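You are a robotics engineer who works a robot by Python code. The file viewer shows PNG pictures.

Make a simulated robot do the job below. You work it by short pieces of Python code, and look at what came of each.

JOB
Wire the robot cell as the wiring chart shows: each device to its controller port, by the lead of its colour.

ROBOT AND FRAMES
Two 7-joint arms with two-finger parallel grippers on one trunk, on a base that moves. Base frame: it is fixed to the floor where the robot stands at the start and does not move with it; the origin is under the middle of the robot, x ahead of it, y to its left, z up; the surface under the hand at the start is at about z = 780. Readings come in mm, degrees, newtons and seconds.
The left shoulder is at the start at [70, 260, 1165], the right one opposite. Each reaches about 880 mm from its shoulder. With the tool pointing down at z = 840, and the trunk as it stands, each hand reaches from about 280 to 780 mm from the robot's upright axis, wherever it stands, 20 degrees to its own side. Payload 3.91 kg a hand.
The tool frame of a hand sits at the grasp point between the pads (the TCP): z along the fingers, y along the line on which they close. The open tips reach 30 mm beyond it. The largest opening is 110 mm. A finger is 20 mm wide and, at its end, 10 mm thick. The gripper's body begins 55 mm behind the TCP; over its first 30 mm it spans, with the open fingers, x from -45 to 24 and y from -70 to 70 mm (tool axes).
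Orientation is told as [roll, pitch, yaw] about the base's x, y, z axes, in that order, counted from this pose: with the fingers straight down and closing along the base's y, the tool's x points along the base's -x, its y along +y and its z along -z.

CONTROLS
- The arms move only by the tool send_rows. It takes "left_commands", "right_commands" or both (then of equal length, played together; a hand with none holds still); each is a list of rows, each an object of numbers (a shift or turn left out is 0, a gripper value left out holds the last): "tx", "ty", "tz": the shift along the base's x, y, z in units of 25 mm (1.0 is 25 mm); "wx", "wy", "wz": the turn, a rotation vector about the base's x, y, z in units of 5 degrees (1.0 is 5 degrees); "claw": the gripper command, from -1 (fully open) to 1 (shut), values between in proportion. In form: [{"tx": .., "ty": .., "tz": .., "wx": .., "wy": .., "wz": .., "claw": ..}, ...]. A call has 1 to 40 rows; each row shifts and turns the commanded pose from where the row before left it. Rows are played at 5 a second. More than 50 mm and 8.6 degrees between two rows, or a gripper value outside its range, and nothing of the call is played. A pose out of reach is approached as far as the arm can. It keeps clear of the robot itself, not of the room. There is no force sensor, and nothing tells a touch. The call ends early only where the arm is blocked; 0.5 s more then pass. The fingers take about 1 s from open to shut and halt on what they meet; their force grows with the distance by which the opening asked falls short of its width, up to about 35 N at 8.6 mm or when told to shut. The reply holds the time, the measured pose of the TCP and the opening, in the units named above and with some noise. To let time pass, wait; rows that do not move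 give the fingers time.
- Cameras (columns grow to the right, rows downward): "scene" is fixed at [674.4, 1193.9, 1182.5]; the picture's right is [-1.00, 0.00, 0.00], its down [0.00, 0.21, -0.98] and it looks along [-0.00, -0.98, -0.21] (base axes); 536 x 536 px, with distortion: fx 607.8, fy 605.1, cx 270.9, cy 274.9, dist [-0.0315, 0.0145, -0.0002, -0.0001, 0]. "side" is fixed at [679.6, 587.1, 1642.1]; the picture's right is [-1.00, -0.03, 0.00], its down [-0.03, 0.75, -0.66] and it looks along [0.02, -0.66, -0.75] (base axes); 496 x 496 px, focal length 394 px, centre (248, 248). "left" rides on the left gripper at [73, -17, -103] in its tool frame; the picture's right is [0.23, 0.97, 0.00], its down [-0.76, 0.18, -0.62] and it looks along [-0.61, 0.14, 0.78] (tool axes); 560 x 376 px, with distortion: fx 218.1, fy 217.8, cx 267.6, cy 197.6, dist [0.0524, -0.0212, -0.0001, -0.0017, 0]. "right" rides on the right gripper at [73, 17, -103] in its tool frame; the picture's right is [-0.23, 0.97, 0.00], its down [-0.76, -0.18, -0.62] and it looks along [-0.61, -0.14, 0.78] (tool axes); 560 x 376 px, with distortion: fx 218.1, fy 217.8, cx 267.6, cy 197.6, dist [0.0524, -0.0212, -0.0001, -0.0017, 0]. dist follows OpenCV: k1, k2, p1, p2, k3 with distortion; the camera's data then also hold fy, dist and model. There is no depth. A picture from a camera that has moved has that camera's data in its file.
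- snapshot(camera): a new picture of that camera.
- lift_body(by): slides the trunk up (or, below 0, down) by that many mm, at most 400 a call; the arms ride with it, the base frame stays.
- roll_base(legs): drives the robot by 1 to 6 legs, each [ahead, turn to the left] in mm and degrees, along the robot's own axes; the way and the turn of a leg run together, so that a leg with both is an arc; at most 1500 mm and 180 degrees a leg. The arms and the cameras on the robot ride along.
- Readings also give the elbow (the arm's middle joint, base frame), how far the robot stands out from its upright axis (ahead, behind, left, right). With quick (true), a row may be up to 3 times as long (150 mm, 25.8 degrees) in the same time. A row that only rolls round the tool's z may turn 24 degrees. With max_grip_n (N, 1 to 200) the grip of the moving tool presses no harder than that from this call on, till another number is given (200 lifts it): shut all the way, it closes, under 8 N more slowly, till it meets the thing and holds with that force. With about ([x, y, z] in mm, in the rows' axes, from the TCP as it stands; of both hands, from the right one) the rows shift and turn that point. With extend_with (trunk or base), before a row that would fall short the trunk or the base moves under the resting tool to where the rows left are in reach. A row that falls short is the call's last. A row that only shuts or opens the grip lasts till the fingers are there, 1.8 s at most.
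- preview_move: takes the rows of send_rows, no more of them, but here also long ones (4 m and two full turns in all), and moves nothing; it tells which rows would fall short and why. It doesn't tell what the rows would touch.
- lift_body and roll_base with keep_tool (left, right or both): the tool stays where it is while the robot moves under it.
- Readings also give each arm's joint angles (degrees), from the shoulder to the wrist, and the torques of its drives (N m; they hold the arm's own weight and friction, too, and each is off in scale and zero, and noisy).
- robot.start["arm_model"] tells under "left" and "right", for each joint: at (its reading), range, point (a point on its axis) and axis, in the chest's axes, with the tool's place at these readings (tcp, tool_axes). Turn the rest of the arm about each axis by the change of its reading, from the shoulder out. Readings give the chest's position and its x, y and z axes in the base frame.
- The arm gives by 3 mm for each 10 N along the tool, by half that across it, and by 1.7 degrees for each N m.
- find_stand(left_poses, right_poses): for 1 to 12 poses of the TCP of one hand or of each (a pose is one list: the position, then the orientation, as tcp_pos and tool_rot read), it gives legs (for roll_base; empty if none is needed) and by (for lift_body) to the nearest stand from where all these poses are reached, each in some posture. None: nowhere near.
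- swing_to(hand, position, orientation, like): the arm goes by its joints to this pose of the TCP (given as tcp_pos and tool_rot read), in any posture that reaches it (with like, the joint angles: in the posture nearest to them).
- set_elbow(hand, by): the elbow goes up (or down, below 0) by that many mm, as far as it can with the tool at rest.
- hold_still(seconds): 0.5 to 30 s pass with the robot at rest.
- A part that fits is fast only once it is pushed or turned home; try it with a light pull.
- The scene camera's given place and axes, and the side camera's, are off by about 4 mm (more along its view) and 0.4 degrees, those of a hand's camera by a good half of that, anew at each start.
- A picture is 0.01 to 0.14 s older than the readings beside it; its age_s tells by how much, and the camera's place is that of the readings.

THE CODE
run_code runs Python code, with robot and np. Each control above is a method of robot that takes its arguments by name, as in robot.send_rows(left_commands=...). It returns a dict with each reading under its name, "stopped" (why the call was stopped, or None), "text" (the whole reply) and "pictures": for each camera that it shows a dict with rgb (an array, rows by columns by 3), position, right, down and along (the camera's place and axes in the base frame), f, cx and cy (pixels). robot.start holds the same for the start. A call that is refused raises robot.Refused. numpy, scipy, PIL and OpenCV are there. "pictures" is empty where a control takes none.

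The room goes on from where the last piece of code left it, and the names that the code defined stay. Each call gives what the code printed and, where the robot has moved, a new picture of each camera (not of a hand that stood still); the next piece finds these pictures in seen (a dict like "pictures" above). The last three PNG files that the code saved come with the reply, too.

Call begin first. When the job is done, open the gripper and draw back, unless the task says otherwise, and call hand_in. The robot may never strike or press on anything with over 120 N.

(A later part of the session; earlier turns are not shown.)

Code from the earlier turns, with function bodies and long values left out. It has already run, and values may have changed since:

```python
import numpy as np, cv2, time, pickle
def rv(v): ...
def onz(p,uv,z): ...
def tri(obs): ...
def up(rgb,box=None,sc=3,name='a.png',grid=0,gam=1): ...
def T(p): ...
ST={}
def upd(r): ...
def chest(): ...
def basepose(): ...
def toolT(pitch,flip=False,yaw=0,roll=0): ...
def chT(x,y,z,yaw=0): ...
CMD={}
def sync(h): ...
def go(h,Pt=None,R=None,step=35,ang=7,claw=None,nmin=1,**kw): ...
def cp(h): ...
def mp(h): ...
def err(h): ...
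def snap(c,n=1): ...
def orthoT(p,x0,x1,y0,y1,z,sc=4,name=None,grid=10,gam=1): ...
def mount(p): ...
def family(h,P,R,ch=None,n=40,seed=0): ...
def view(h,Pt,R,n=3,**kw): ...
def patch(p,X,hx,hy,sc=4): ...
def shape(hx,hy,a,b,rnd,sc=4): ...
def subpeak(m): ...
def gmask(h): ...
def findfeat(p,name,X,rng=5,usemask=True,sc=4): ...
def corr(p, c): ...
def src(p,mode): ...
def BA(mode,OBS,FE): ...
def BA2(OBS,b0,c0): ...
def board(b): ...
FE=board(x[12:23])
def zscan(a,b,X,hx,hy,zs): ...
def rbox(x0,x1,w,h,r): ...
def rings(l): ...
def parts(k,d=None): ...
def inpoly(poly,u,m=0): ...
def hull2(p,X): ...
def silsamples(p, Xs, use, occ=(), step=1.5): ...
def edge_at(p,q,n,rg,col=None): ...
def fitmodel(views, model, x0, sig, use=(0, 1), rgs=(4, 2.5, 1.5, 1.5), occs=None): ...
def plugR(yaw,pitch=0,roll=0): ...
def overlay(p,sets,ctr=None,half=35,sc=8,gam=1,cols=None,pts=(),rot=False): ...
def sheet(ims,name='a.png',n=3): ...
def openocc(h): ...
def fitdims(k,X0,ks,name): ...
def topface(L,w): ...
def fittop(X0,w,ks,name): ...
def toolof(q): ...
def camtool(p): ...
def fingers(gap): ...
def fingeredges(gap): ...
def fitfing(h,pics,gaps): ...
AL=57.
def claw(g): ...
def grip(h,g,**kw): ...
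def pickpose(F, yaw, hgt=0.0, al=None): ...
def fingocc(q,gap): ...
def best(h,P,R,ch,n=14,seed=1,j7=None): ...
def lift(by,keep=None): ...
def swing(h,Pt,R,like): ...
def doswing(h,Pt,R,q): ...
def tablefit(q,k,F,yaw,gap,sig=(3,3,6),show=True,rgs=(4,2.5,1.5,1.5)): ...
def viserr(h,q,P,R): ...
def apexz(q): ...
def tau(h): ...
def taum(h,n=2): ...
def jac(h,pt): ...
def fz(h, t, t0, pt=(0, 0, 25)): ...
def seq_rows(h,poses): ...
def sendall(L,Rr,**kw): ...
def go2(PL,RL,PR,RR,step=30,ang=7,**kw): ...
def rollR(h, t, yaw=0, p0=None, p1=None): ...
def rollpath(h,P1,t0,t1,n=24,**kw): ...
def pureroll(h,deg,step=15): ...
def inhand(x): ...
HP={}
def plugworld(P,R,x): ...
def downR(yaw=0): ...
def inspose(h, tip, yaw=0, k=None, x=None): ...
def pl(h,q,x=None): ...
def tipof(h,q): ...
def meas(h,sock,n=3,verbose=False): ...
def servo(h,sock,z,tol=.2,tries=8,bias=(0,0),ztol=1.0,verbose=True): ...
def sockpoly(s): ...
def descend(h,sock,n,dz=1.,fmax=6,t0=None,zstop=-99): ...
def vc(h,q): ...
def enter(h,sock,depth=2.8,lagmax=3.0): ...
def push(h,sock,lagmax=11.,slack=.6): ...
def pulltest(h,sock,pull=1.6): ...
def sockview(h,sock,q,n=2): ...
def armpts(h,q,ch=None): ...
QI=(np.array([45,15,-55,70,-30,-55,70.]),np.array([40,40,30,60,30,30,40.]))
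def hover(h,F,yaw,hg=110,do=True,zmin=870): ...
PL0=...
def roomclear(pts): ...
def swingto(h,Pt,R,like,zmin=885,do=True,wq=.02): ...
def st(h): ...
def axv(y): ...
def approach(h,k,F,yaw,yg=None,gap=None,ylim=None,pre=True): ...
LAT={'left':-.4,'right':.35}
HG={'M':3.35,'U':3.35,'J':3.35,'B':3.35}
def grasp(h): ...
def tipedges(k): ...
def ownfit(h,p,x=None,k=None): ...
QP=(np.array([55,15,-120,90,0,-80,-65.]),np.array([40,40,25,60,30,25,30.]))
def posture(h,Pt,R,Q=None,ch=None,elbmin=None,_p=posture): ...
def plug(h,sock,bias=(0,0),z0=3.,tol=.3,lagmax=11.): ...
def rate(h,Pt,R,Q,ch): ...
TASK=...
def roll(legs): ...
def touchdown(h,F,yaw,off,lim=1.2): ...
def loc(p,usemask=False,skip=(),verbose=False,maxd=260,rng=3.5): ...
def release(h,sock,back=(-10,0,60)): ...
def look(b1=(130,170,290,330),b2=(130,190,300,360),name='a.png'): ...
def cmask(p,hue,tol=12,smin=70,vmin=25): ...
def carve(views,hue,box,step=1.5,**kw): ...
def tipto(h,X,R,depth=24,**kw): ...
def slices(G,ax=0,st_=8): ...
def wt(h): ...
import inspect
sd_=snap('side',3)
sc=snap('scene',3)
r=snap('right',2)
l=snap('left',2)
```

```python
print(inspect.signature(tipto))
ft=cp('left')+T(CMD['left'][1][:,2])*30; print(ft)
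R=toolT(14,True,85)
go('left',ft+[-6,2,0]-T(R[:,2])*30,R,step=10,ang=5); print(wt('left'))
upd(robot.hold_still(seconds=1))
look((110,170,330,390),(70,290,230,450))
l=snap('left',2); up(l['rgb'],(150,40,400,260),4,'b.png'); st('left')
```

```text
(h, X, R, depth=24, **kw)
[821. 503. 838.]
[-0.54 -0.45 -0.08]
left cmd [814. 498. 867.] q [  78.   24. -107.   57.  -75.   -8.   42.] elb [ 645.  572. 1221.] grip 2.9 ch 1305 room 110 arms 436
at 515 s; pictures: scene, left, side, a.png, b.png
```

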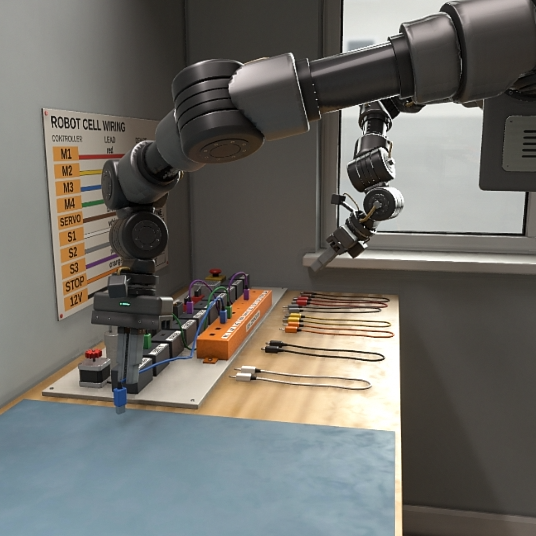

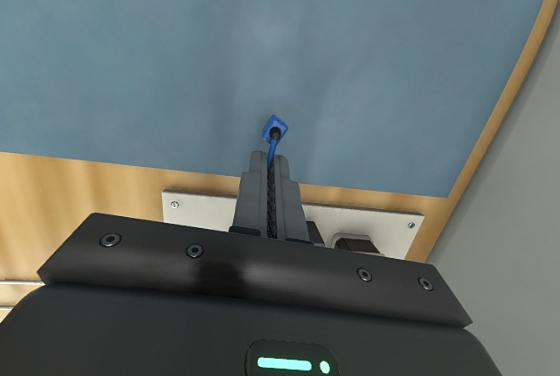

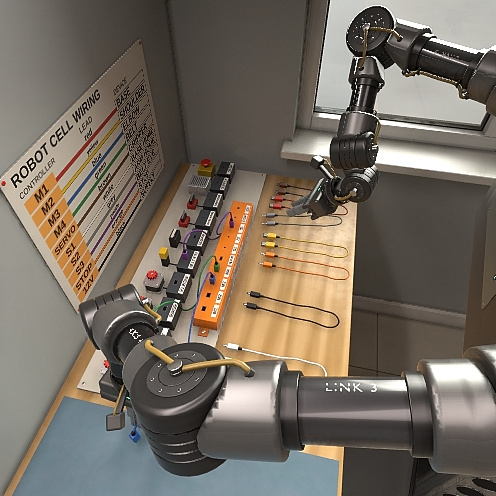

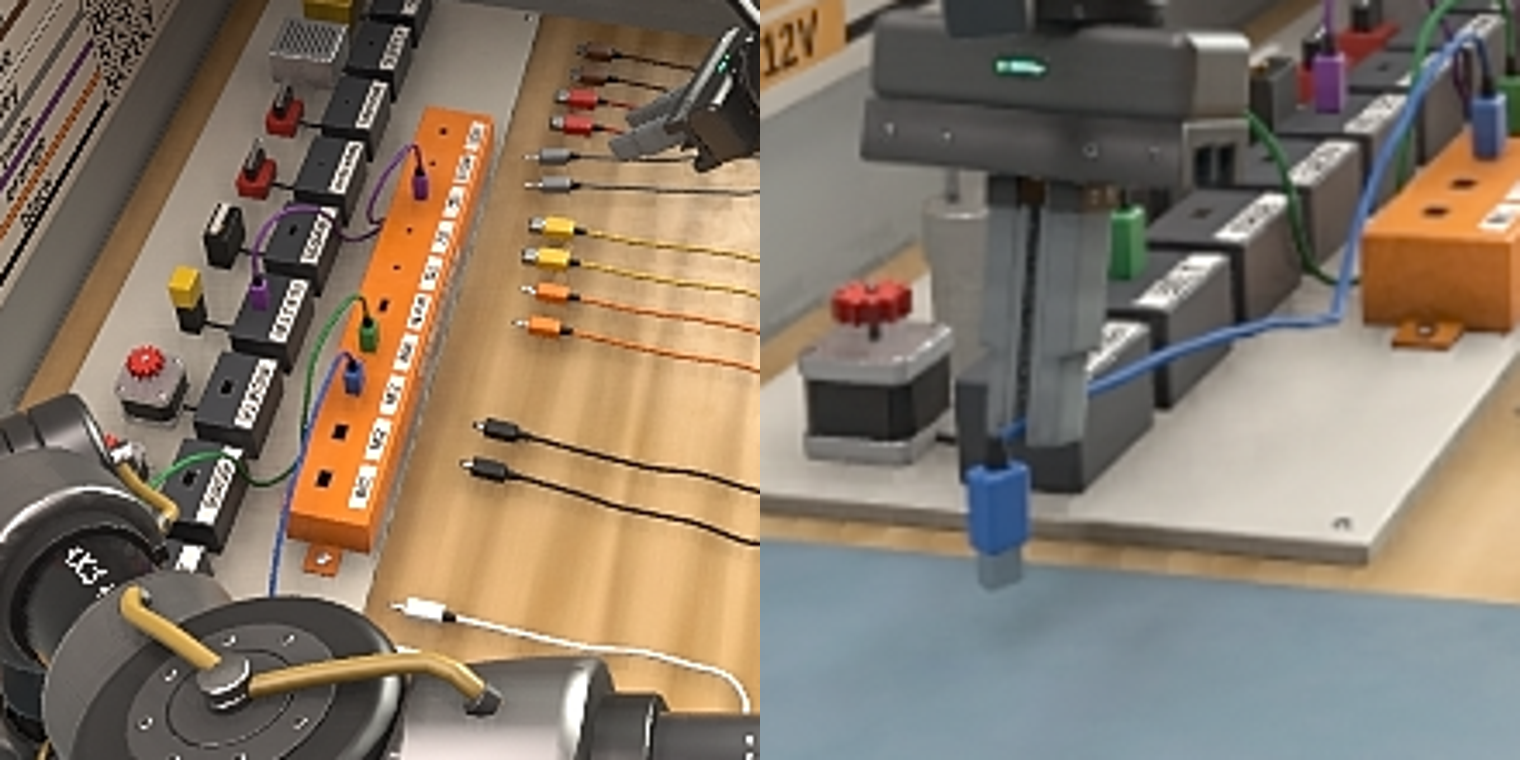

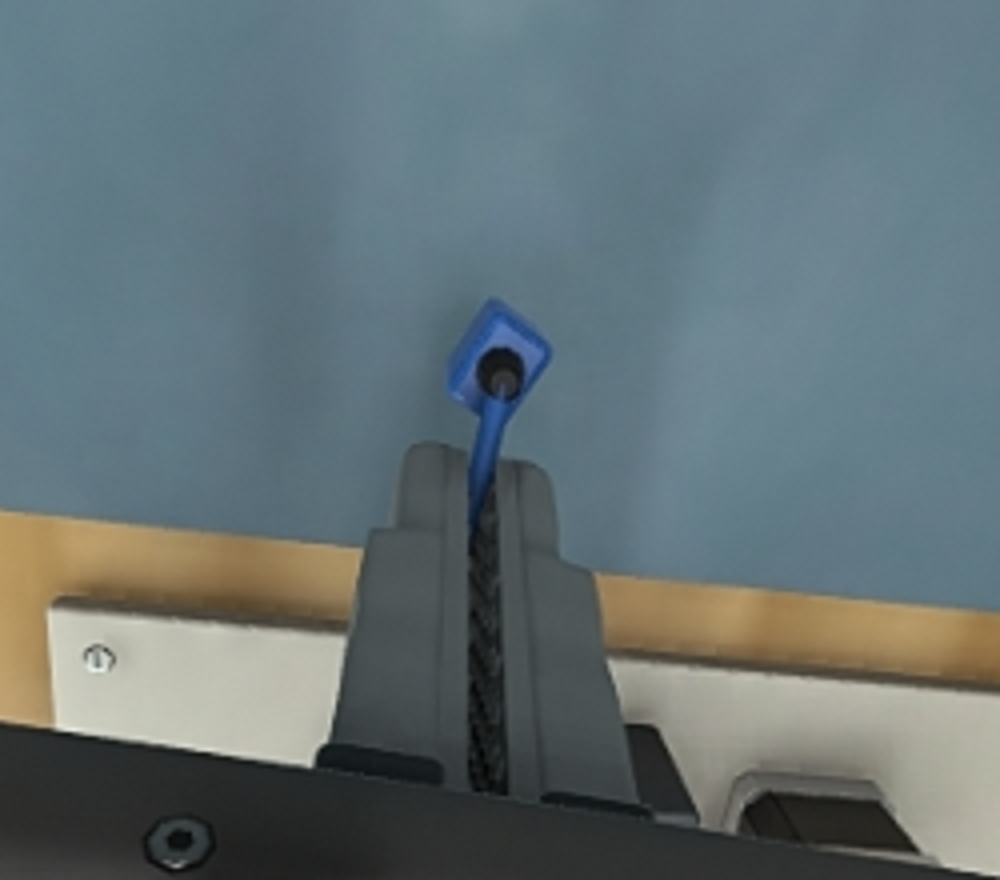

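```python
P0=cp('left').copy(); R=CMD['left'][1]; d=np.r_[axv(165),0]
go('left',P0-[0,0,9],step=5)
pts=[P0-[0,0,11]+d*3]+[P0-[0,0,12]+d*(3+47*np.sin(t))-[0,0,47*(1-np.cos(t))] for t in np.radians([8,16,24,32,40,48])]
sendall(seq_rows('left',[(p,R) for p in pts]),None)
upd(robot.hold_still(seconds=.5)); print(wt('left'))
look((110,370,200,460),(70,330,190,450))
l=snap('left',2); up(l['rgb'],(170,60,390,240),4,'b.png'); st('left')
```

```text
[-0.29 -0.29 -0.02]
left cmd [778. 508. 840.] q [  75.   28. -106.   66.  -74.  -13.   48.] elb [ 636.  601. 1205.] grip 2.9 ch 1305 room 146 arms 425
at 518 s; pictures: scene, left, side, a.png, b.png
```

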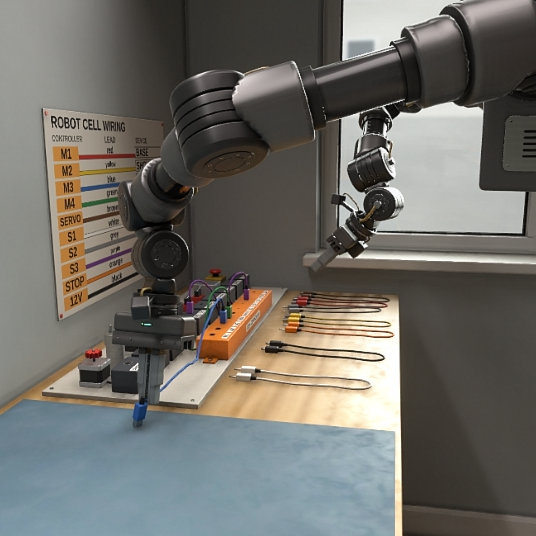

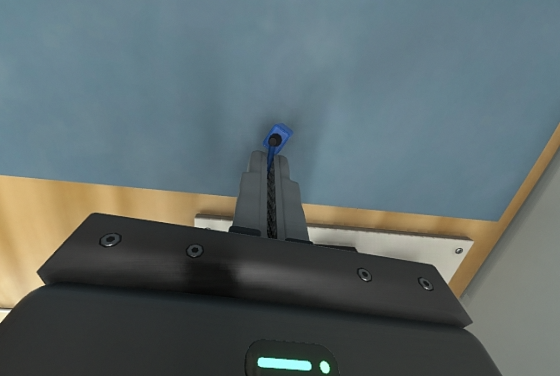

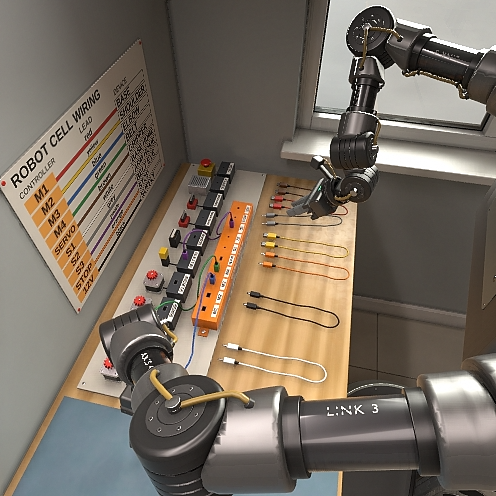

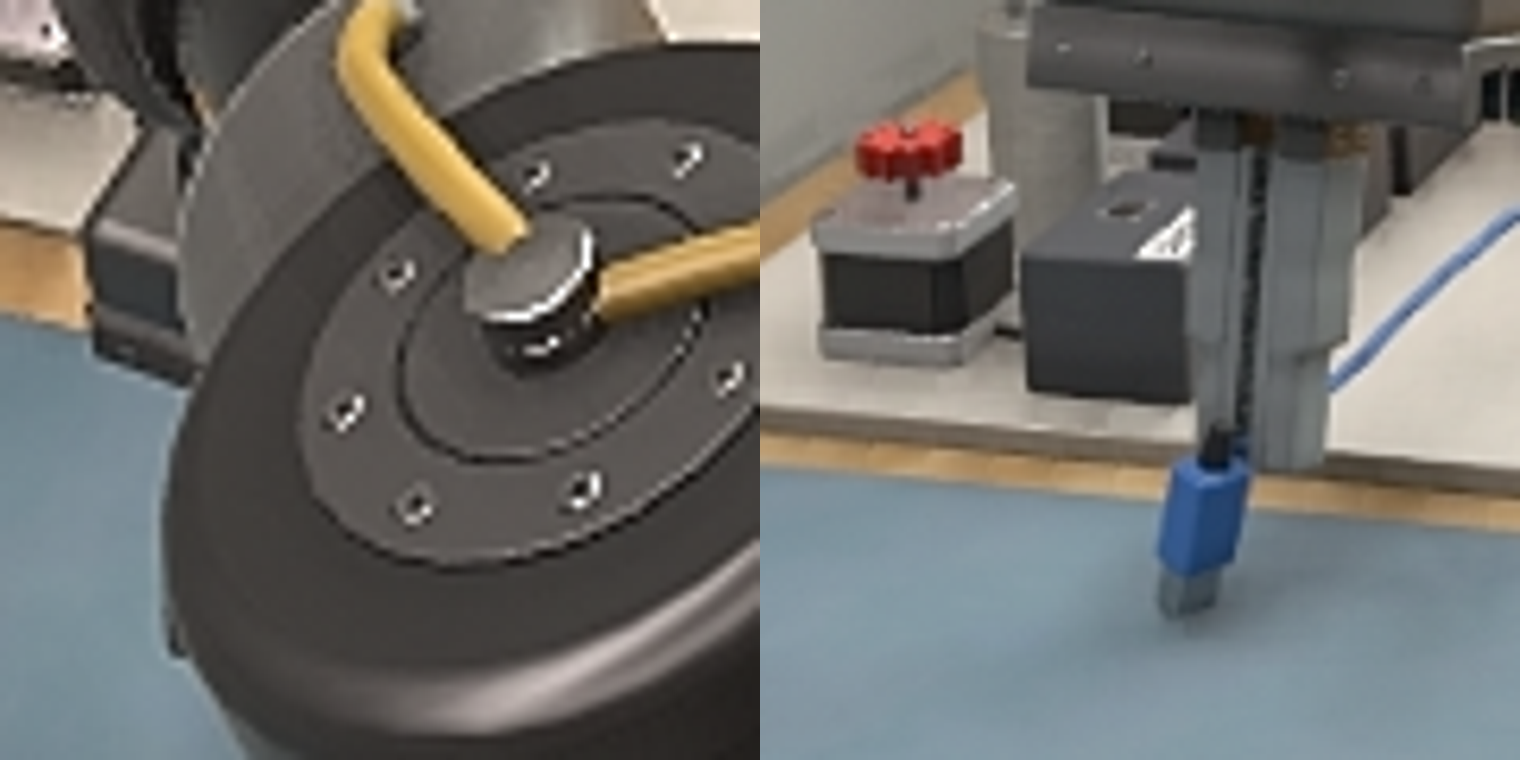

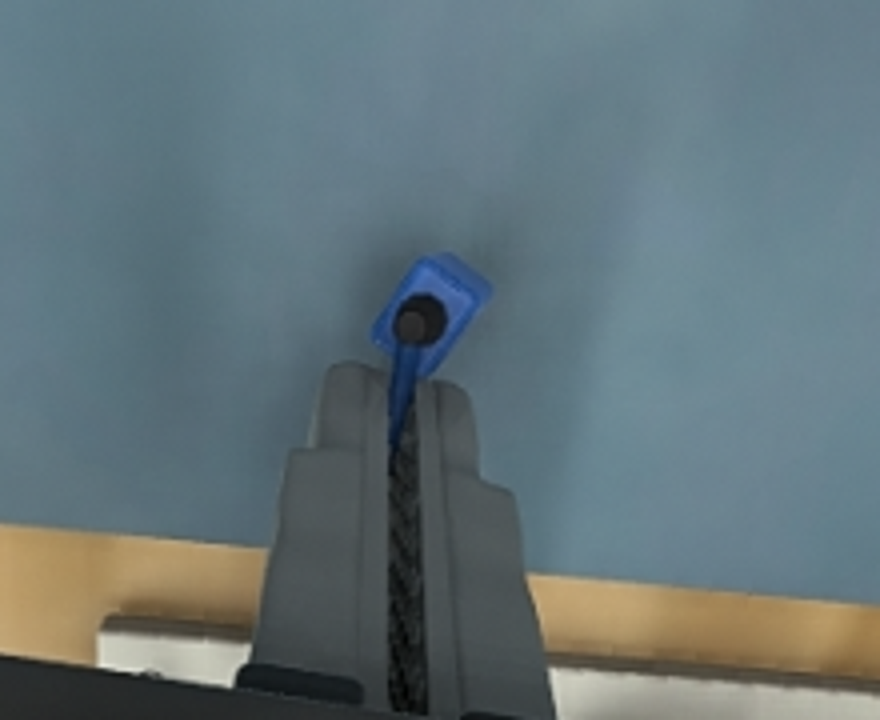

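```python
sc=snap('scene',3); l=snap('left',3); ql=loc(l)
print(ql['ng'], T(toolof(ql)[0]), mp('left'))
X,e=tri([(sc,np.array([142.3-.5,397.6-.5])),(ql,np.array([170+410/4-.5,60+325/4-.5]))]); print(T(X),e)
for z in (779,781,783): print(T(onz(sc,np.array([136.6,427.1]),z)))
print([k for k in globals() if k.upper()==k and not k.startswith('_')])
```

```text
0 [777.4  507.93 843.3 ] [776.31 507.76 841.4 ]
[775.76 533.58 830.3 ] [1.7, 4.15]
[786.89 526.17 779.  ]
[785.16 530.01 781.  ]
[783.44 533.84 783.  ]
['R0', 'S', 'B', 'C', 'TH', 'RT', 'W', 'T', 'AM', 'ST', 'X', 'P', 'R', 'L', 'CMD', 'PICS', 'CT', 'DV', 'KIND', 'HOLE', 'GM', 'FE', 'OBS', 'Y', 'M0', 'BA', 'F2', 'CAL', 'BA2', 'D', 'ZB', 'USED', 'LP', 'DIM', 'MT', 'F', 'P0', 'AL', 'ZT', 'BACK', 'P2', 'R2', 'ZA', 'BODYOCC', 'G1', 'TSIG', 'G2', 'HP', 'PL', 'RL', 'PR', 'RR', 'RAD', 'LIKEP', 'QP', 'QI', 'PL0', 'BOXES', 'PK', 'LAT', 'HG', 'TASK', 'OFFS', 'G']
at 518 s; pictures: none, as the robot has not moved
```

```python
P0=cp('left').copy(); R=CMD['left'][1]; d=np.r_[axv(163),0]; t0=np.radians(11)
pts=[P0+d*(50*(np.sin(t)-np.sin(t0)))-[0,0,48*(np.cos(t0)-np.cos(t))] for t in np.radians([19,27,35,42,49,55,60,63])]
print(pts[-1])
sendall(seq_rows('left',[(p,R) for p in pts]),None)
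upd(robot.hold_still(seconds=.5)); print(wt('left'))
sc=snap('scene',3); l=snap('left',2)
sheet([np.array(up(sc['rgb'],(100,340,220,460),6,None,gam=.8)),np.array(up(l['rgb'],(170,60,390,240),4,None))]); st('left')
```

```text
[744.25 517.82 814.23]
[-1.06 -0.47  0.02]
left cmd [744. 518. 814.] q [  71.   31. -106.   73.  -72.  -17.   51.] elb [ 625.  623. 1188.] grip 2.9 ch 1305 room 180 arms 419
at 520 s; pictures: scene, left, side, a.png
```

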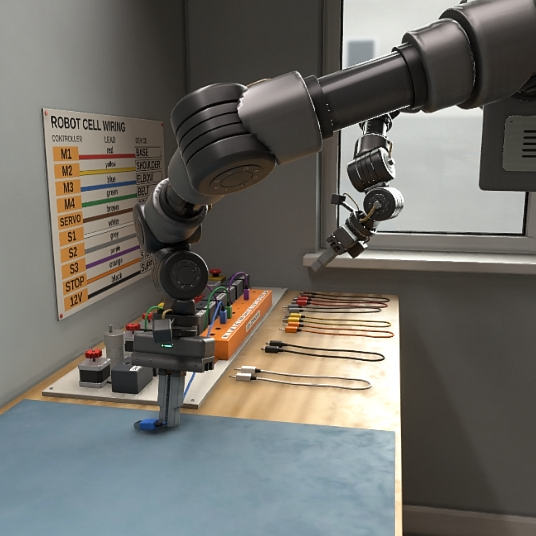

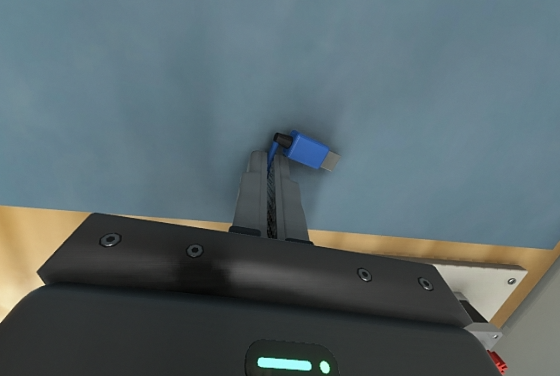

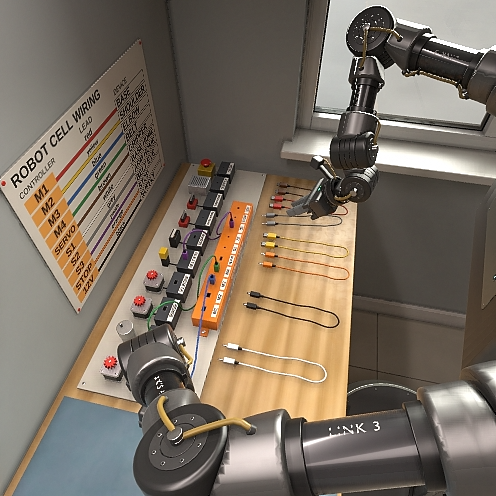

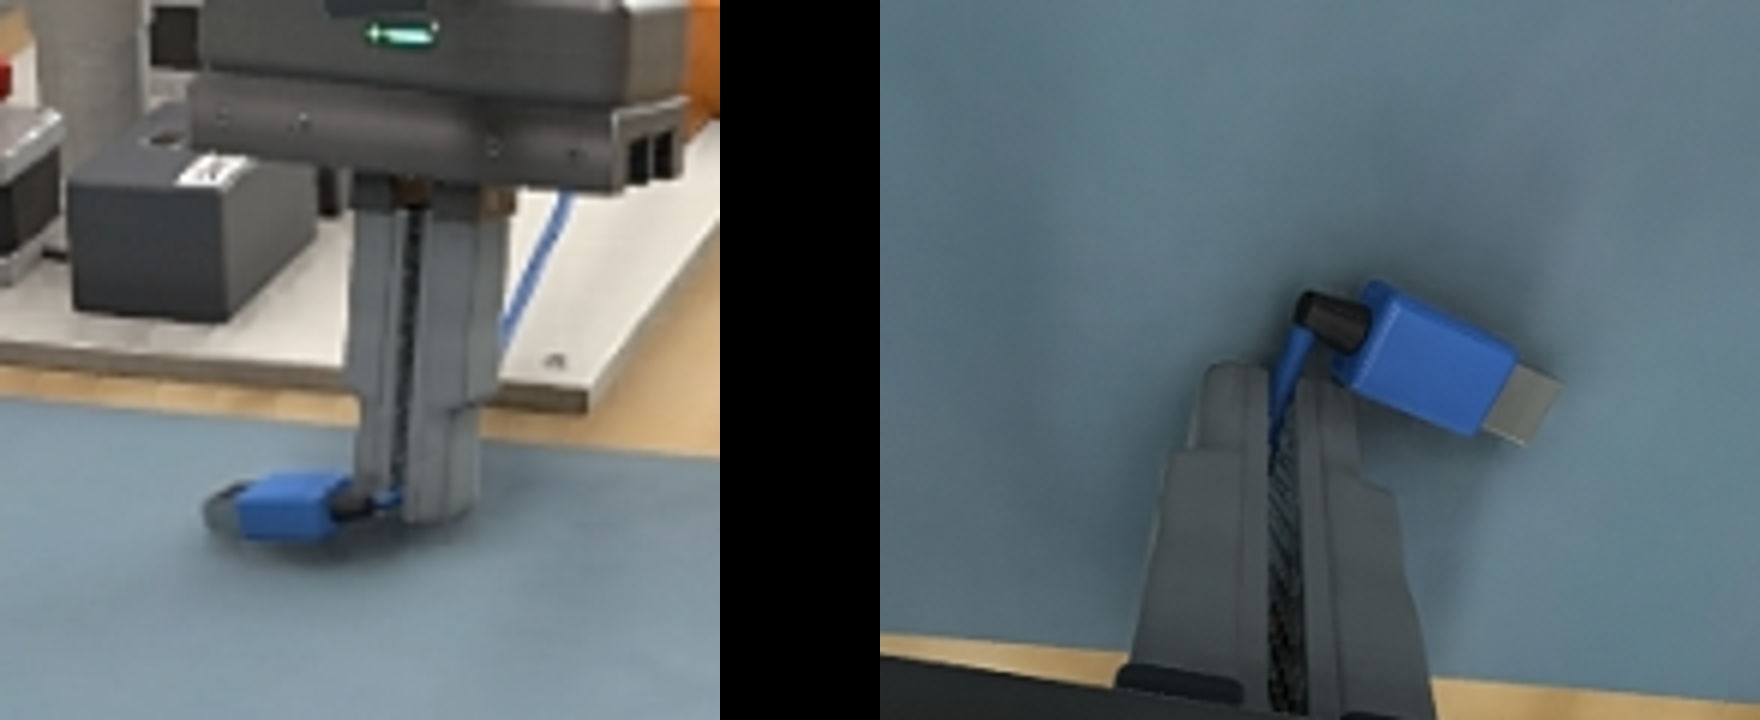

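```python
go('left',cp('left')+[0,-6,0],step=4); print(wt('left'))
grip('left',12); upd(robot.hold_still(seconds=.8)); l0=snap('left',2)
go('left',cp('left')+[0,0,30],step=10); l1=snap('left',2); print(wt('left'))
sc=snap('scene',3)
sheet([np.array(up(sc['rgb'],(100,290,260,450),4,None,gam=.8)),np.array(up(l0['rgb'],(170,60,390,240),3,None)),np.array(up(l1['rgb'],(170,60,390,240),3,None))]); st('left')
```

```text
[-0.64 -0.22  0.08]
[-0.73 -0.18  0.09]
left cmd [744. 512. 844.] q [  76.   31. -110.   79.  -73.  -14.   56.] elb [ 634.  623. 1219.] grip 11.7 ch 1308 room 180 arms 415
at 524 s; pictures: scene, left, side, a.png
```

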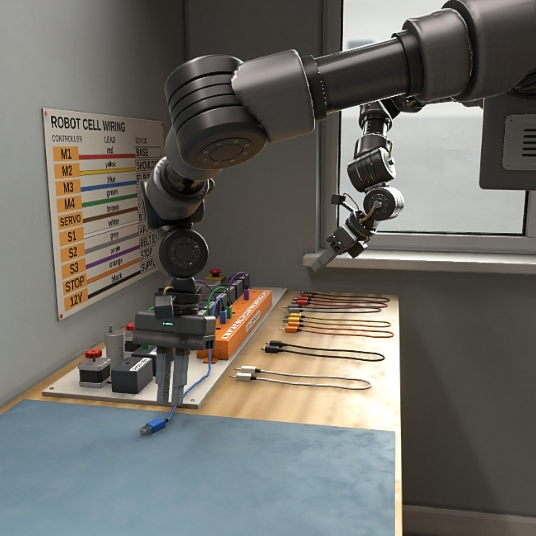

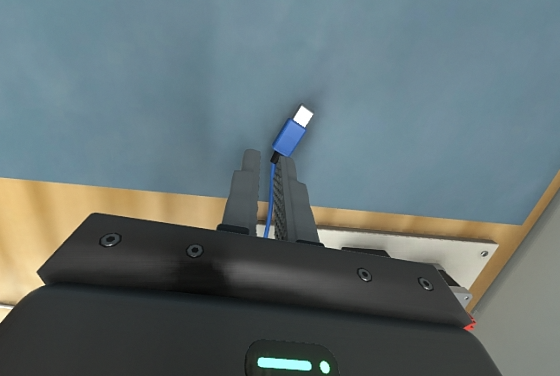

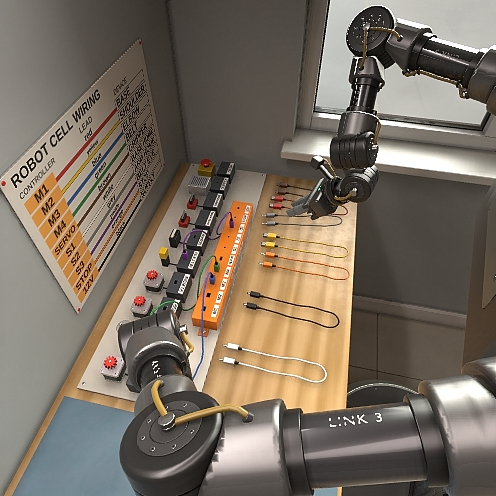

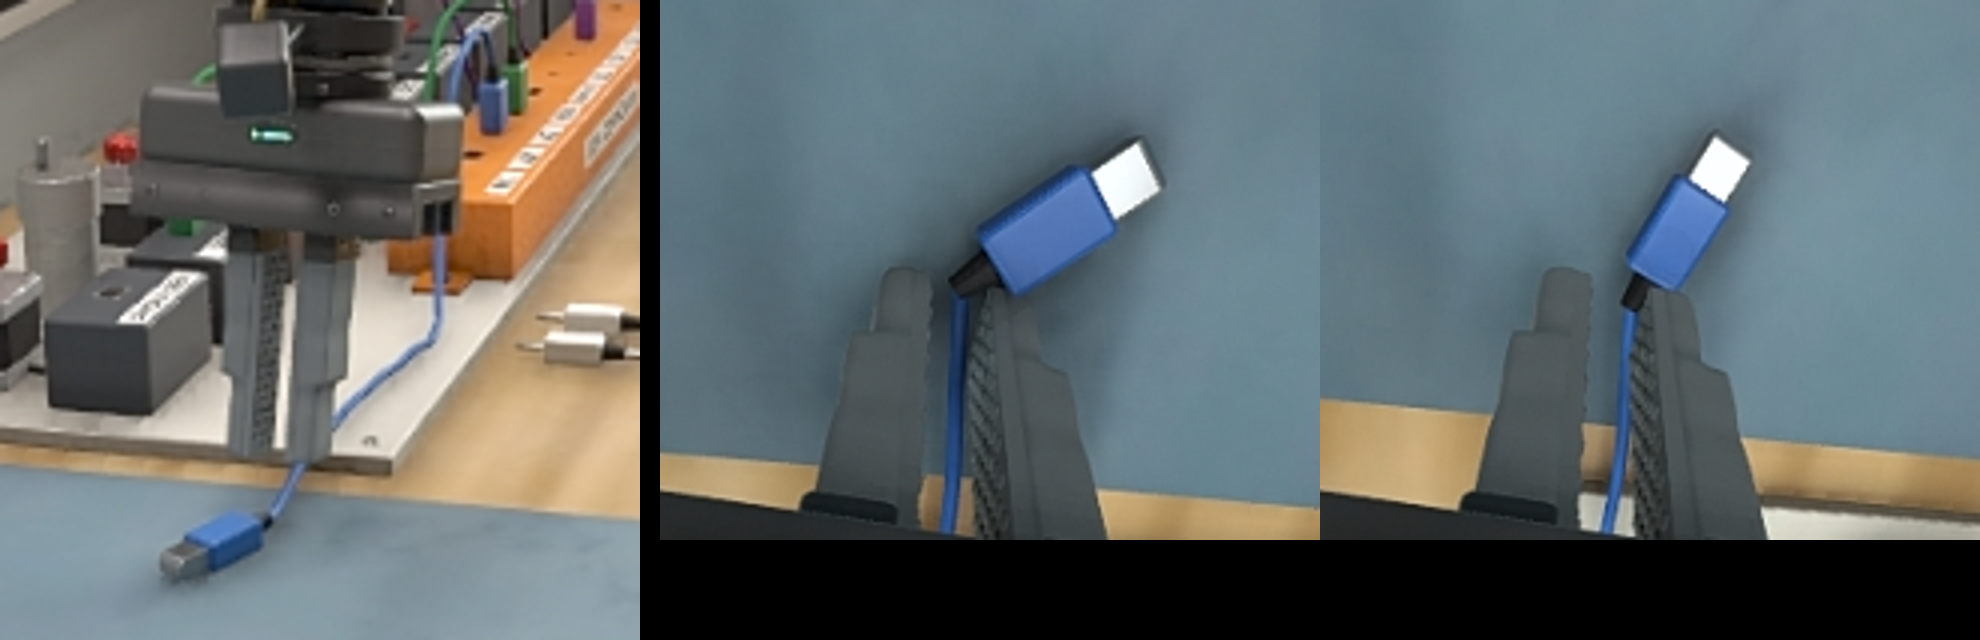

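```python
print(TASK)
go('left',cp('left')+[0,0,50],step=15); l=snap('left',2)
go('left',[690,530,980],toolT(25,True,45))
lift(45)
st('left'); st('right')
print(hover('right',PL0['white'][1][:2],0,120,do=False,zmin=845)); print(hover('left',[695,520],0,130,do=False,zmin=845))
up(l['rgb'],None,2)
```

```text
{'white': ('S1', 'BASEHOME'), 'black': ('12V', 'SUPPLY'), 'orange': ('cSTOP', 'dSTOP'), 'grey': ('S2', 'ARMHOME'), 'brown': ('SERVO', 'GRIPPER'), 'yellow': ('SHOULDER', 'M2'), 'red': ('BASE', 'M1'), 'blue': ('ELBOW', 'M3')}
left cmd [ 688.  528. 1024.] q [ 105.   33. -132.  122.  -75.  -21.   54.] elb [ 636.  637. 1403.] grip 11.7 ch 1338 room 277 arms 402
right cmd [588. -74. 973.] q [  94.   27. -142.  126.  -47.  -68.    3.] elb [ 485. -210. 1341.] grip 22.8 ch 1338 room 215 arms 402
swing right [  60.   -3. -113.   92.   -3.  -84.  -70.] ikerr 0.0 low 892 overboard 999 gap 130 room 215
True
swing left [  75.   38. -134.  125.  -65.  -95.   16.] ikerr 0.0 low 902 overboard 999 gap 390 room 277
True
at 528 s; pictures: scene, right, left, side, a.png
```

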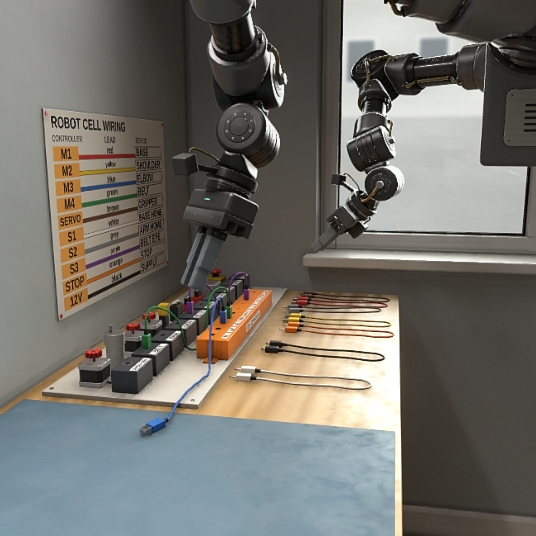

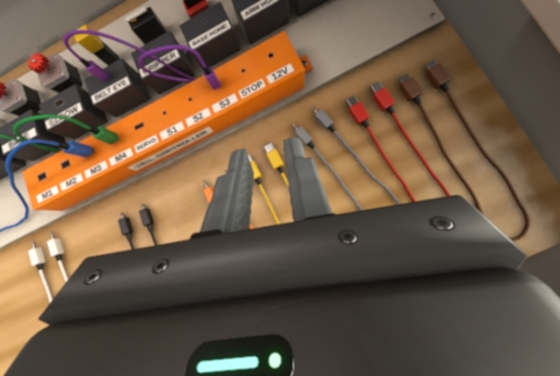

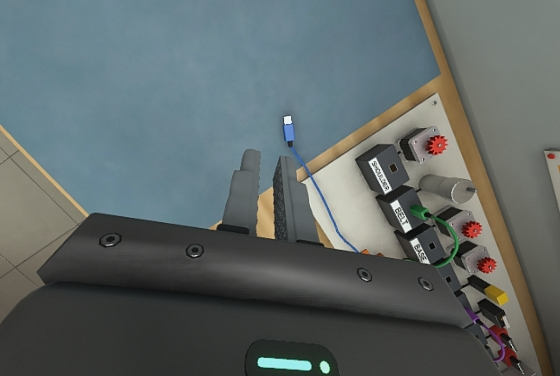

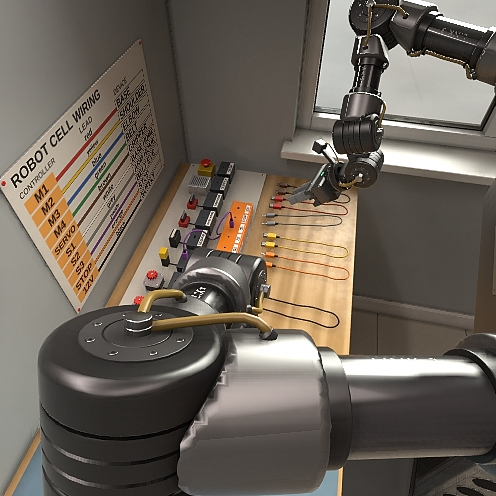

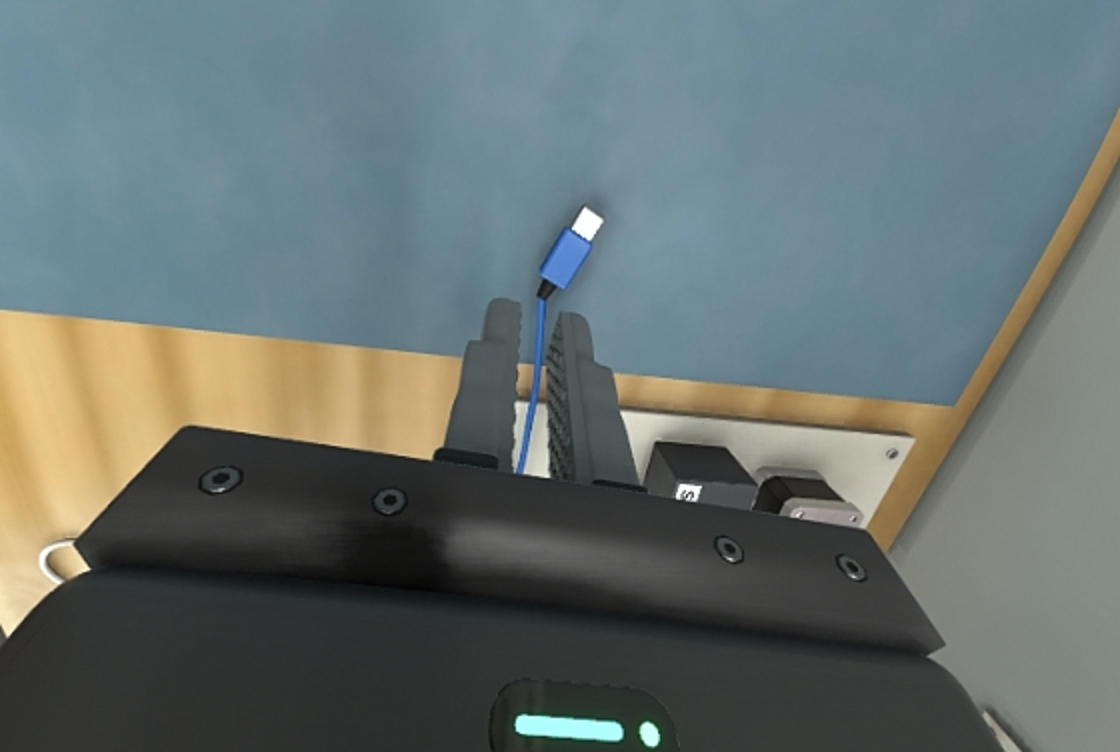

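```python
print(robot.start.keys()); print({k:ST[k] for k in ST if 'stand' in k or 'out' in k})
def insT(k,sock,yaw=0,dz=0):
    x=np.array([15.5,HG[k],0,0,0,0]); return inspose('left',FE[sock]+[0,0,dz],yaw,k=k,x=x)
for y0,hd in[(130,10),(130,18),(130,25),(160,10),(160,18),(200,10)]:
    ch=chT(150,y0,1345,hd)
    print(y0,hd,'pickR',rate('right',*pickpose([695.5,285],0),QP,ch),'pickL',rate('left',*pickpose([695.5,325],15),QP,ch))
for y0,hd in[(130,-10),(130,-18),(160,-10),(160,-18),(200,-18),(200,-25)]:
    ch=chT(150,y0,1300,hd)
    print(y0,hd,'S1',rate('left',*insT('J','S1'),QI,ch),'BH',rate('right',*insT('J','BASEHOME'),QI,ch))
print(chest(), T(chest()[0]))
```

```text
dict_keys(['stopped', 'text', 'time', 'left_tcp_pos', 'left_tool_rot', 'left_finger_gap', 'left_joint angles', 'left_joint torques', 'left_elbow', 'right_tcp_pos', 'right_tool_rot', 'right_finger_gap', 'right_joint angles', 'right_joint torques', 'right_elbow', 'trunk travel left (down, up)', 'robot x, y, heading', 'stands out', 'chest position', 'chest axes', 'pictures', 'arm_model'])
{'stands out': [521.0, 284.0, 524.0, 493.0], "left joints allow a turn about the tool's z of": [220.0, -120.0], "right joints allow a turn about the tool's z of": [360.0, -170.0], 'left hand out of reach, approached as far as the arm can': 'row 1', 'right hand out of reach, approached as far as the arm can': 'row 1'}
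130 10 pickR (np.float64(5.341865083076332), array([  45.09,  -10.66, -114.54,   55.19,   11.67,  -76.99,  -71.07])) pickL (np.float64(15.608293465412402), array([  57.8 ,    9.41, -131.39,   80.93,   11.57,  -76.15,  -57.34]))
130 18 pickR (np.float64(13.533104609213531), array([  47.47,   -2.47, -113.23,   64.76,    4.51,  -84.02,  -60.24])) pickL (np.float64(17.429789943500083), array([  56.68,    2.42, -129.57,   73.94,    9.85,  -70.04,  -61.44]))
130 25 pickR (np.float64(20.795703758624597), array([  47.4 ,    4.8 , -112.03,   71.76,    6.6 ,  -89.1 ,  -58.74])) pickL (np.float64(11.923141212999406), array([  55.43,   -4.08, -128.84,   67.15,    8.27,  -64.28,  -64.31]))
160 10 pickR (np.float64(9.626068138179466), array([  48.29,   -6.37, -117.11,   63.07,    3.84,  -79.95,  -60.94])) pickL (np.float64(18.35596631530791), array([  56.09,    6.48, -128.64,   78.85,    9.44,  -77.41,  -57.79]))
160 18 pickR (np.float64(17.741729857720756), array([  48.64,    1.74, -115.65,   71.05,    5.73,  -86.  ,  -58.95])) pickL (np.float64(15.269128168389559), array([  55.09,   -0.73, -127.77,   71.72,    8.  ,  -71.29,  -61.51]))
200 10 pickR (np.float64(15.115736605551309), array([  50.3 ,   -0.88, -120.17,   71.14,    5.47,  -82.26,  -59.28])) pickL (np.float64(18.255230949399216), array([  53.74,    2.26, -125.38,   75.25,    7.25,  -78.57,  -58.78]))
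130 -10 S1 (np.float64(15.126113753444939), array([ 40.31,  -0.87, -53.4 ,  75.01, -24.31, -84.21,  85.57])) BH (np.float64(22.422734201807973), array([ 51.21,   6.42, -47.99,  56.11, -38.61, -53.6 ,  71.32]))
130 -18 S1 (np.float64(22.653198912170524), array([ 35.04,   6.65, -46.76,  84.78, -23.06, -89.26,  84.64])) BH (np.float64(10.02718761714836), array([ 56.  ,  -5.97, -51.46,  39.78, -32.32, -47.07,  62.09]))
160 -10 S1 (np.float64(11.367862970396388), array([ 42.97,  -4.63, -56.05,  68.93, -23.31, -82.51,  87.23])) BH (np.float64(25.283325930328722), array([ 51.33,   9.28, -47.19,  56.6 , -40.36, -51.64,  71.27]))
160 -18 S1 (np.float64(19.45567691420083), array([ 38.08,   3.46, -49.66,  79.36, -22.74, -88.13,  86.93])) BH (np.float64(12.813359383773404), array([ 56.17,  -3.19, -50.39,  40.51, -34.04, -45.75,  61.54]))
200 -18 S1 (np.float64(14.687856409159423), array([ 42.07,  -1.31, -53.11,  71.06, -22.03, -85.82,  89.43])) BH (np.float64(16.098876366194443), array([ 56.72,   0.1 , -49.09,  40.19, -35.95, -43.34,  60.31]))
200 -25 S1 (np.float64(21.69864286727097), array([ 37.47,   5.7 , -47.4 ,  80.16, -21.07, -90.51,  88.76])) BH (np.float64(-2.5697192823668438), array([ 59.77, -16.09, -32.89,  17.43, -19.04, -40.68,  28.57]))
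(array([ 209.4,  244.9, 1337.7]), array([[ 0.93,  0.38,  0.  ],
       [-0.38,  0.93, -0.  ],
       [-0.  , -0.  ,  1.  ]])) [ 159.8  279.8 1337.7]
at 528 s; pictures: none, as the robot has not moved
```

```python
go2([620,500,1040],toolT(35,True,15),[590,-40,1040],toolT(45,True,-10))
st('left'); st('right')
def shiftbase(x1,y1,h1):
    x,y,h=basepose(); a=np.degrees(np.arctan2(y-y1,x-x1)); d=np.hypot(x-x1,y-y1)
    if a<0: a+=180; d=-d
    print('turn to',a,'drive',-d); roll([[0,float(a-h)]]); x,y,h=basepose(); roll([[float(-d),0]]); x,y,h=basepose(); roll([[0,float(h1-h)]]); print(np.round(basepose(),1))
shiftbase(150,140,18)
st('left'); st('right')
```

```text
Traceback (most recent call last):
  File "code123", line 1, in <module>
    go2([620,500,1040],toolT(35,True,15),[590,-40,1040],toolT(45,True,-10))
    ~~~^^^^^^^^^^^^^^^^^^^^^^^^^^^^^^^^^^^^^^^^^^^^^^^^^^^^^^^^^^^^^^^^^^^^
RuntimeError: PREVIEW: left hand would fall short: row 5 (row 5: joint 3, 4 at its end (1 is at the shoulder); short by 9.0 mm and 3.0 degrees; another posture of the arm reaches the last pose; with extend_with the robot looks for a place from which the rows are in reach)
at 528 s; pictures: scene, side
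```

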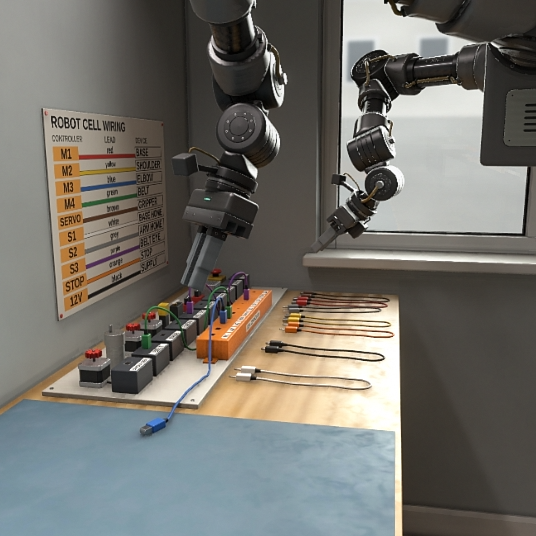

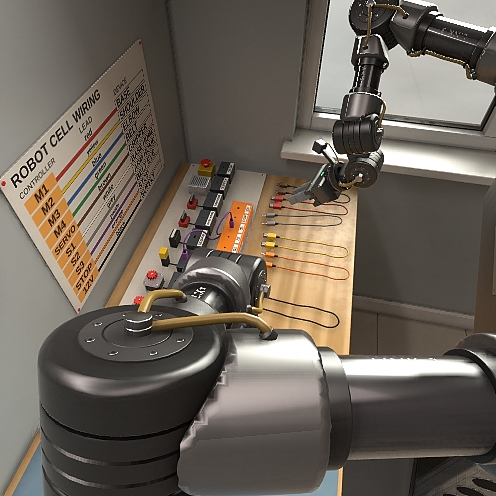

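```python
src='''
def rel(x,y,z):
    bx,by,h=basepose(); return np.r_[np.array([bx,by])+(rv([0,0,h])@[x,y,0])[:2],z]
def ready(h,z=1020,x=570,y=150,do=True,zmin=880):
    hd=basepose()[2]; P=rel(x,y if h=='left' else -y,z); R=toolT(AL,True,hd); q,e,el=posture(h,P,R); return swingto(h,P,R,q,do=do,zmin=zmin)
def shiftbase(x1,y1,h1):
    x,y,h=basepose(); a=np.degrees(np.arctan2(y-y1,x-x1)); d=np.hypot(x-x1,y-y1)
    if a<0: a+=180; d=-d
    print('turn to %.0f drive %.0f'%(a,-d)); roll([[0,float(a-h)]]); x,y,h=basepose(); roll([[float(-d),0]]); x,y,h=basepose(); roll([[0,float(h1-h)]]); print(np.round(basepose(),1))
def turnto(h1): roll([[0,float(h1-basepose()[2])]]); print(np.round(basepose(),1))
def insT(k,sock,yaw=0,dz=0):
    x=np.array([15.5,HG[k],0,0,0,0]); return inspose('left',FE[sock]+[0,0,dz],yaw,k=k,x=x)
'''
open('lib26.py','w').write(src); exec(src)
ready('left'); ready('right'); st('left'); st('right')
shiftbase(150,140,18)
st('left'); st('right')
```

```text
swing left [ 55.  35. -85. 117.  -6. -82. -88.] ikerr 0.0 low 939 overboard 974 gap 204 room 229
left cmd [ 747.  313. 1020.] q [ 56.  35. -86. 116. -10. -82. -83.] elb [ 586.  653. 1161.] grip 11.7 ch 1340 room 228 arms 226
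swing right [ 56.  35. -86. 117.  -7. -82. -86.] ikerr 0.0 low 932 overboard 999 gap 96 room 215
right cmd [ 686.   19. 1020.] q [ 56.  35. -85. 117. -17. -82. -77.] elb [ 407. -230. 1162.] grip 22.8 ch 1341 room 217 arms 110
left cmd [ 747.  313. 1020.] q [ 56.  35. -89. 117.   2. -82. -92.] elb [ 584.  654. 1159.] grip 11.7 ch 1341 room 229 arms 110
right cmd [ 686.   19. 1020.] q [ 56.  35. -85. 117. -17. -82. -77.] elb [ 407. -230. 1162.] grip 22.8 ch 1341 room 217 arms 110
turn to 87 drive -141
base [160.4 276.   84.8] None
base [149.6 138.3  85. ] None
base [143.8 142.   17.7] None
[143.8 142.   17.7]
left cmd [ 644.  454. 1018.] q [ 56.  35. -89. 116.   1. -82. -92.] elb [ 338.  672. 1160.] grip 11.7 ch 1341 room 331 arms 108
right cmd [ 735.  168. 1019.] q [ 57.  35. -85. 117. -17. -82. -77.] elb [ 612. -185. 1162.] grip 22.8 ch 1341 room 188 arms 108
at 543 s; pictures: scene, right, left, side
```

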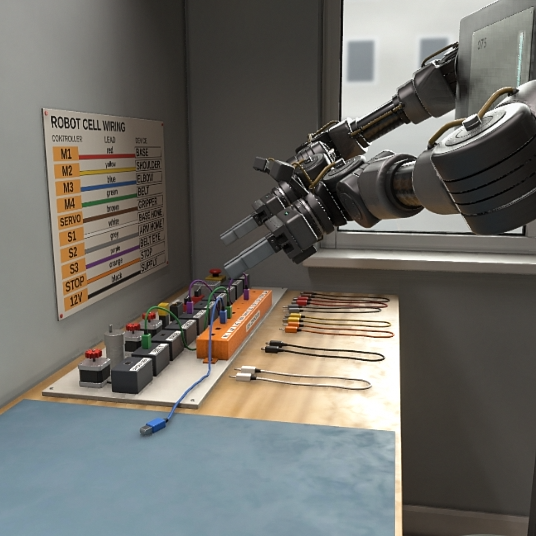

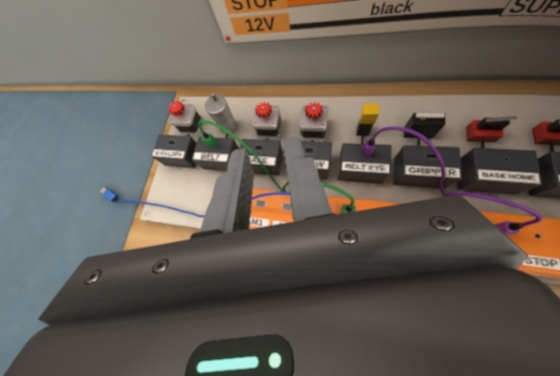

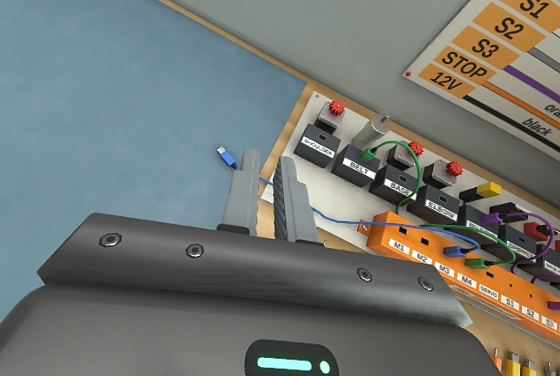

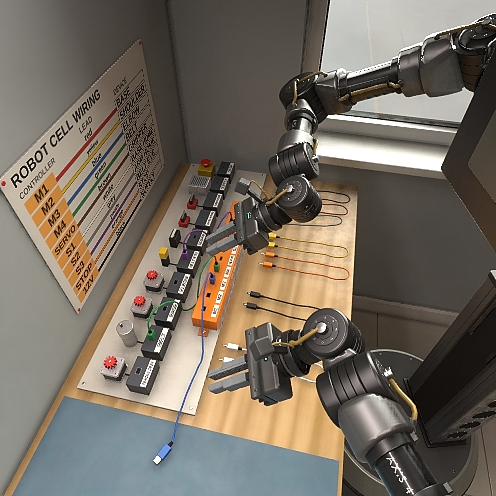

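```python
go('left',[640,540,1000],toolT(AL,True,10))
hover('right',PL0['white'][1][:2],0,120,zmin=845)
sheet(approach('right','J',PL0['white'][1][:2],0,ylim=(-17,17)))
```

```text
swing right [  54.    6. -103.   90.    5. -100.  -71.] ikerr 0.0 low 892 overboard 932 gap 73 room 188
right cmd [660. 285. 924.] q [  54.    6. -101.   91.   -4. -100.  -65.] elb [ 582.   -4. 1111.] grip 22.8 ch 1341 room 315 arms 73
 fit 45 [696.39 285.19   0.98] 0.42 ng 5 viserr [ 0.83  1.   -2.15]
 fit 20 [696.82 285.16   0.2 ] 0.45 ng 1 viserr [-0.19 -0.43 -0.93]
right cmd [662. 286. 824.] q [  50.    0. -112.   72.   -2.  -86.  -56.] elb [ 555.   24. 1092.] grip 19.6 ch 1341 room 312 arms 133
at 550 s; pictures: scene, right, left, side, a.png
```

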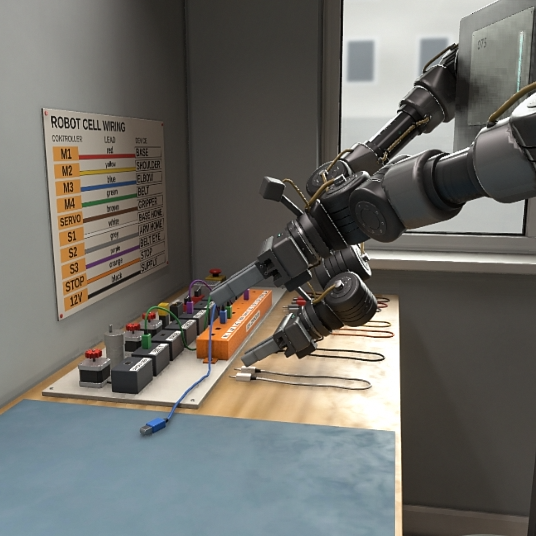

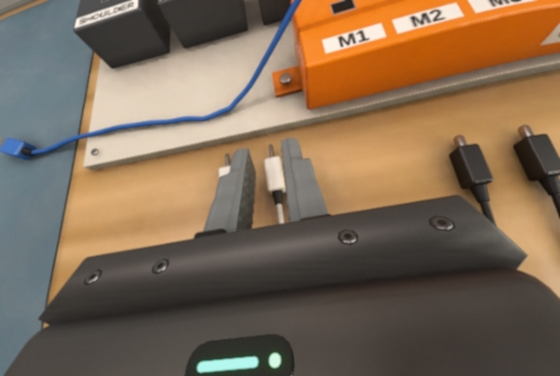

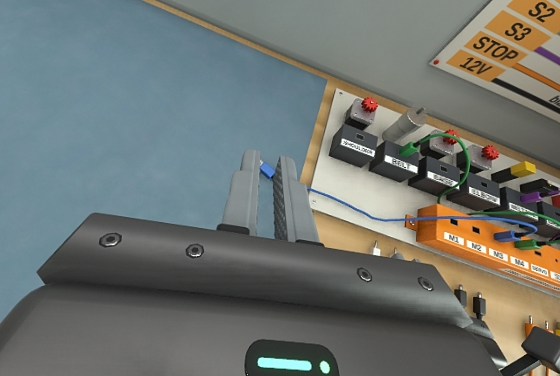

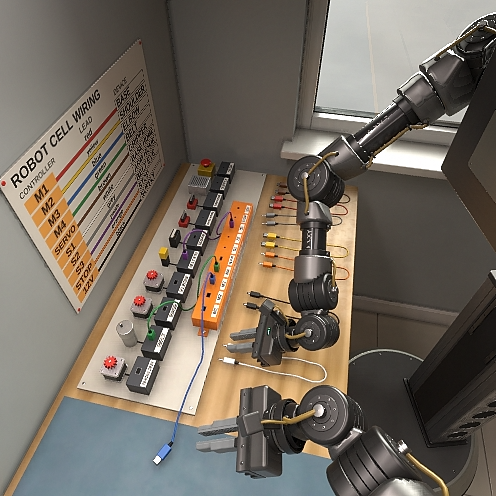

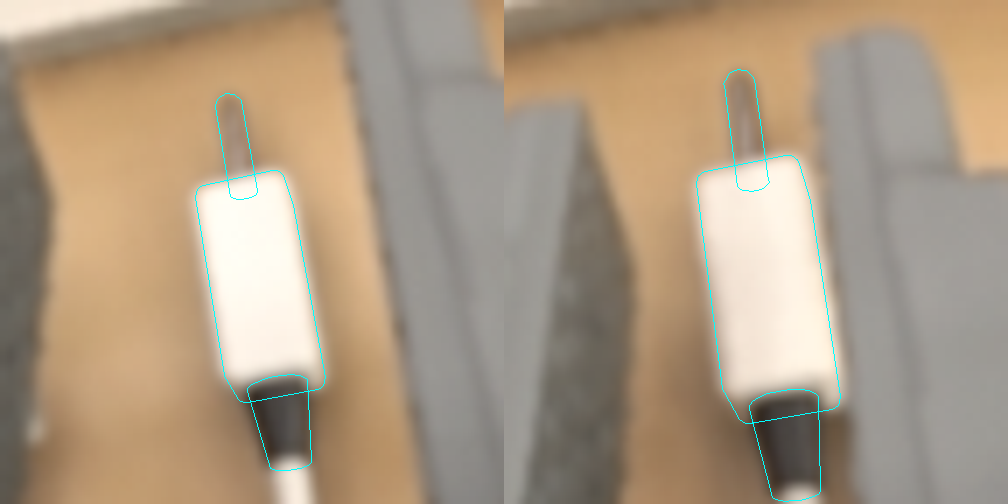

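```python
sheet(grasp('right')); print(HG,LAT,HP['right']['x'])
```

```text
touch [(2.4, 0.7), (1.8, -0.5), (1.2, 0.7), (0.6, 2.5)]
 apex [680.4  284.93 781.16] [680.22 285.06 781.29] 0 grip 10.8
 inhand [14.84  3.6   0.35] [-0.] [14.86  3.6   0.35] [-0.]
{'M': 3.35, 'U': 3.35, 'J': 3.6, 'B': 3.35} {'left': -0.4, 'right': 0.35} [14.84  3.6   0.35  0.    0.    0.  ]
at 559 s; pictures: scene, right, side, a.png
```

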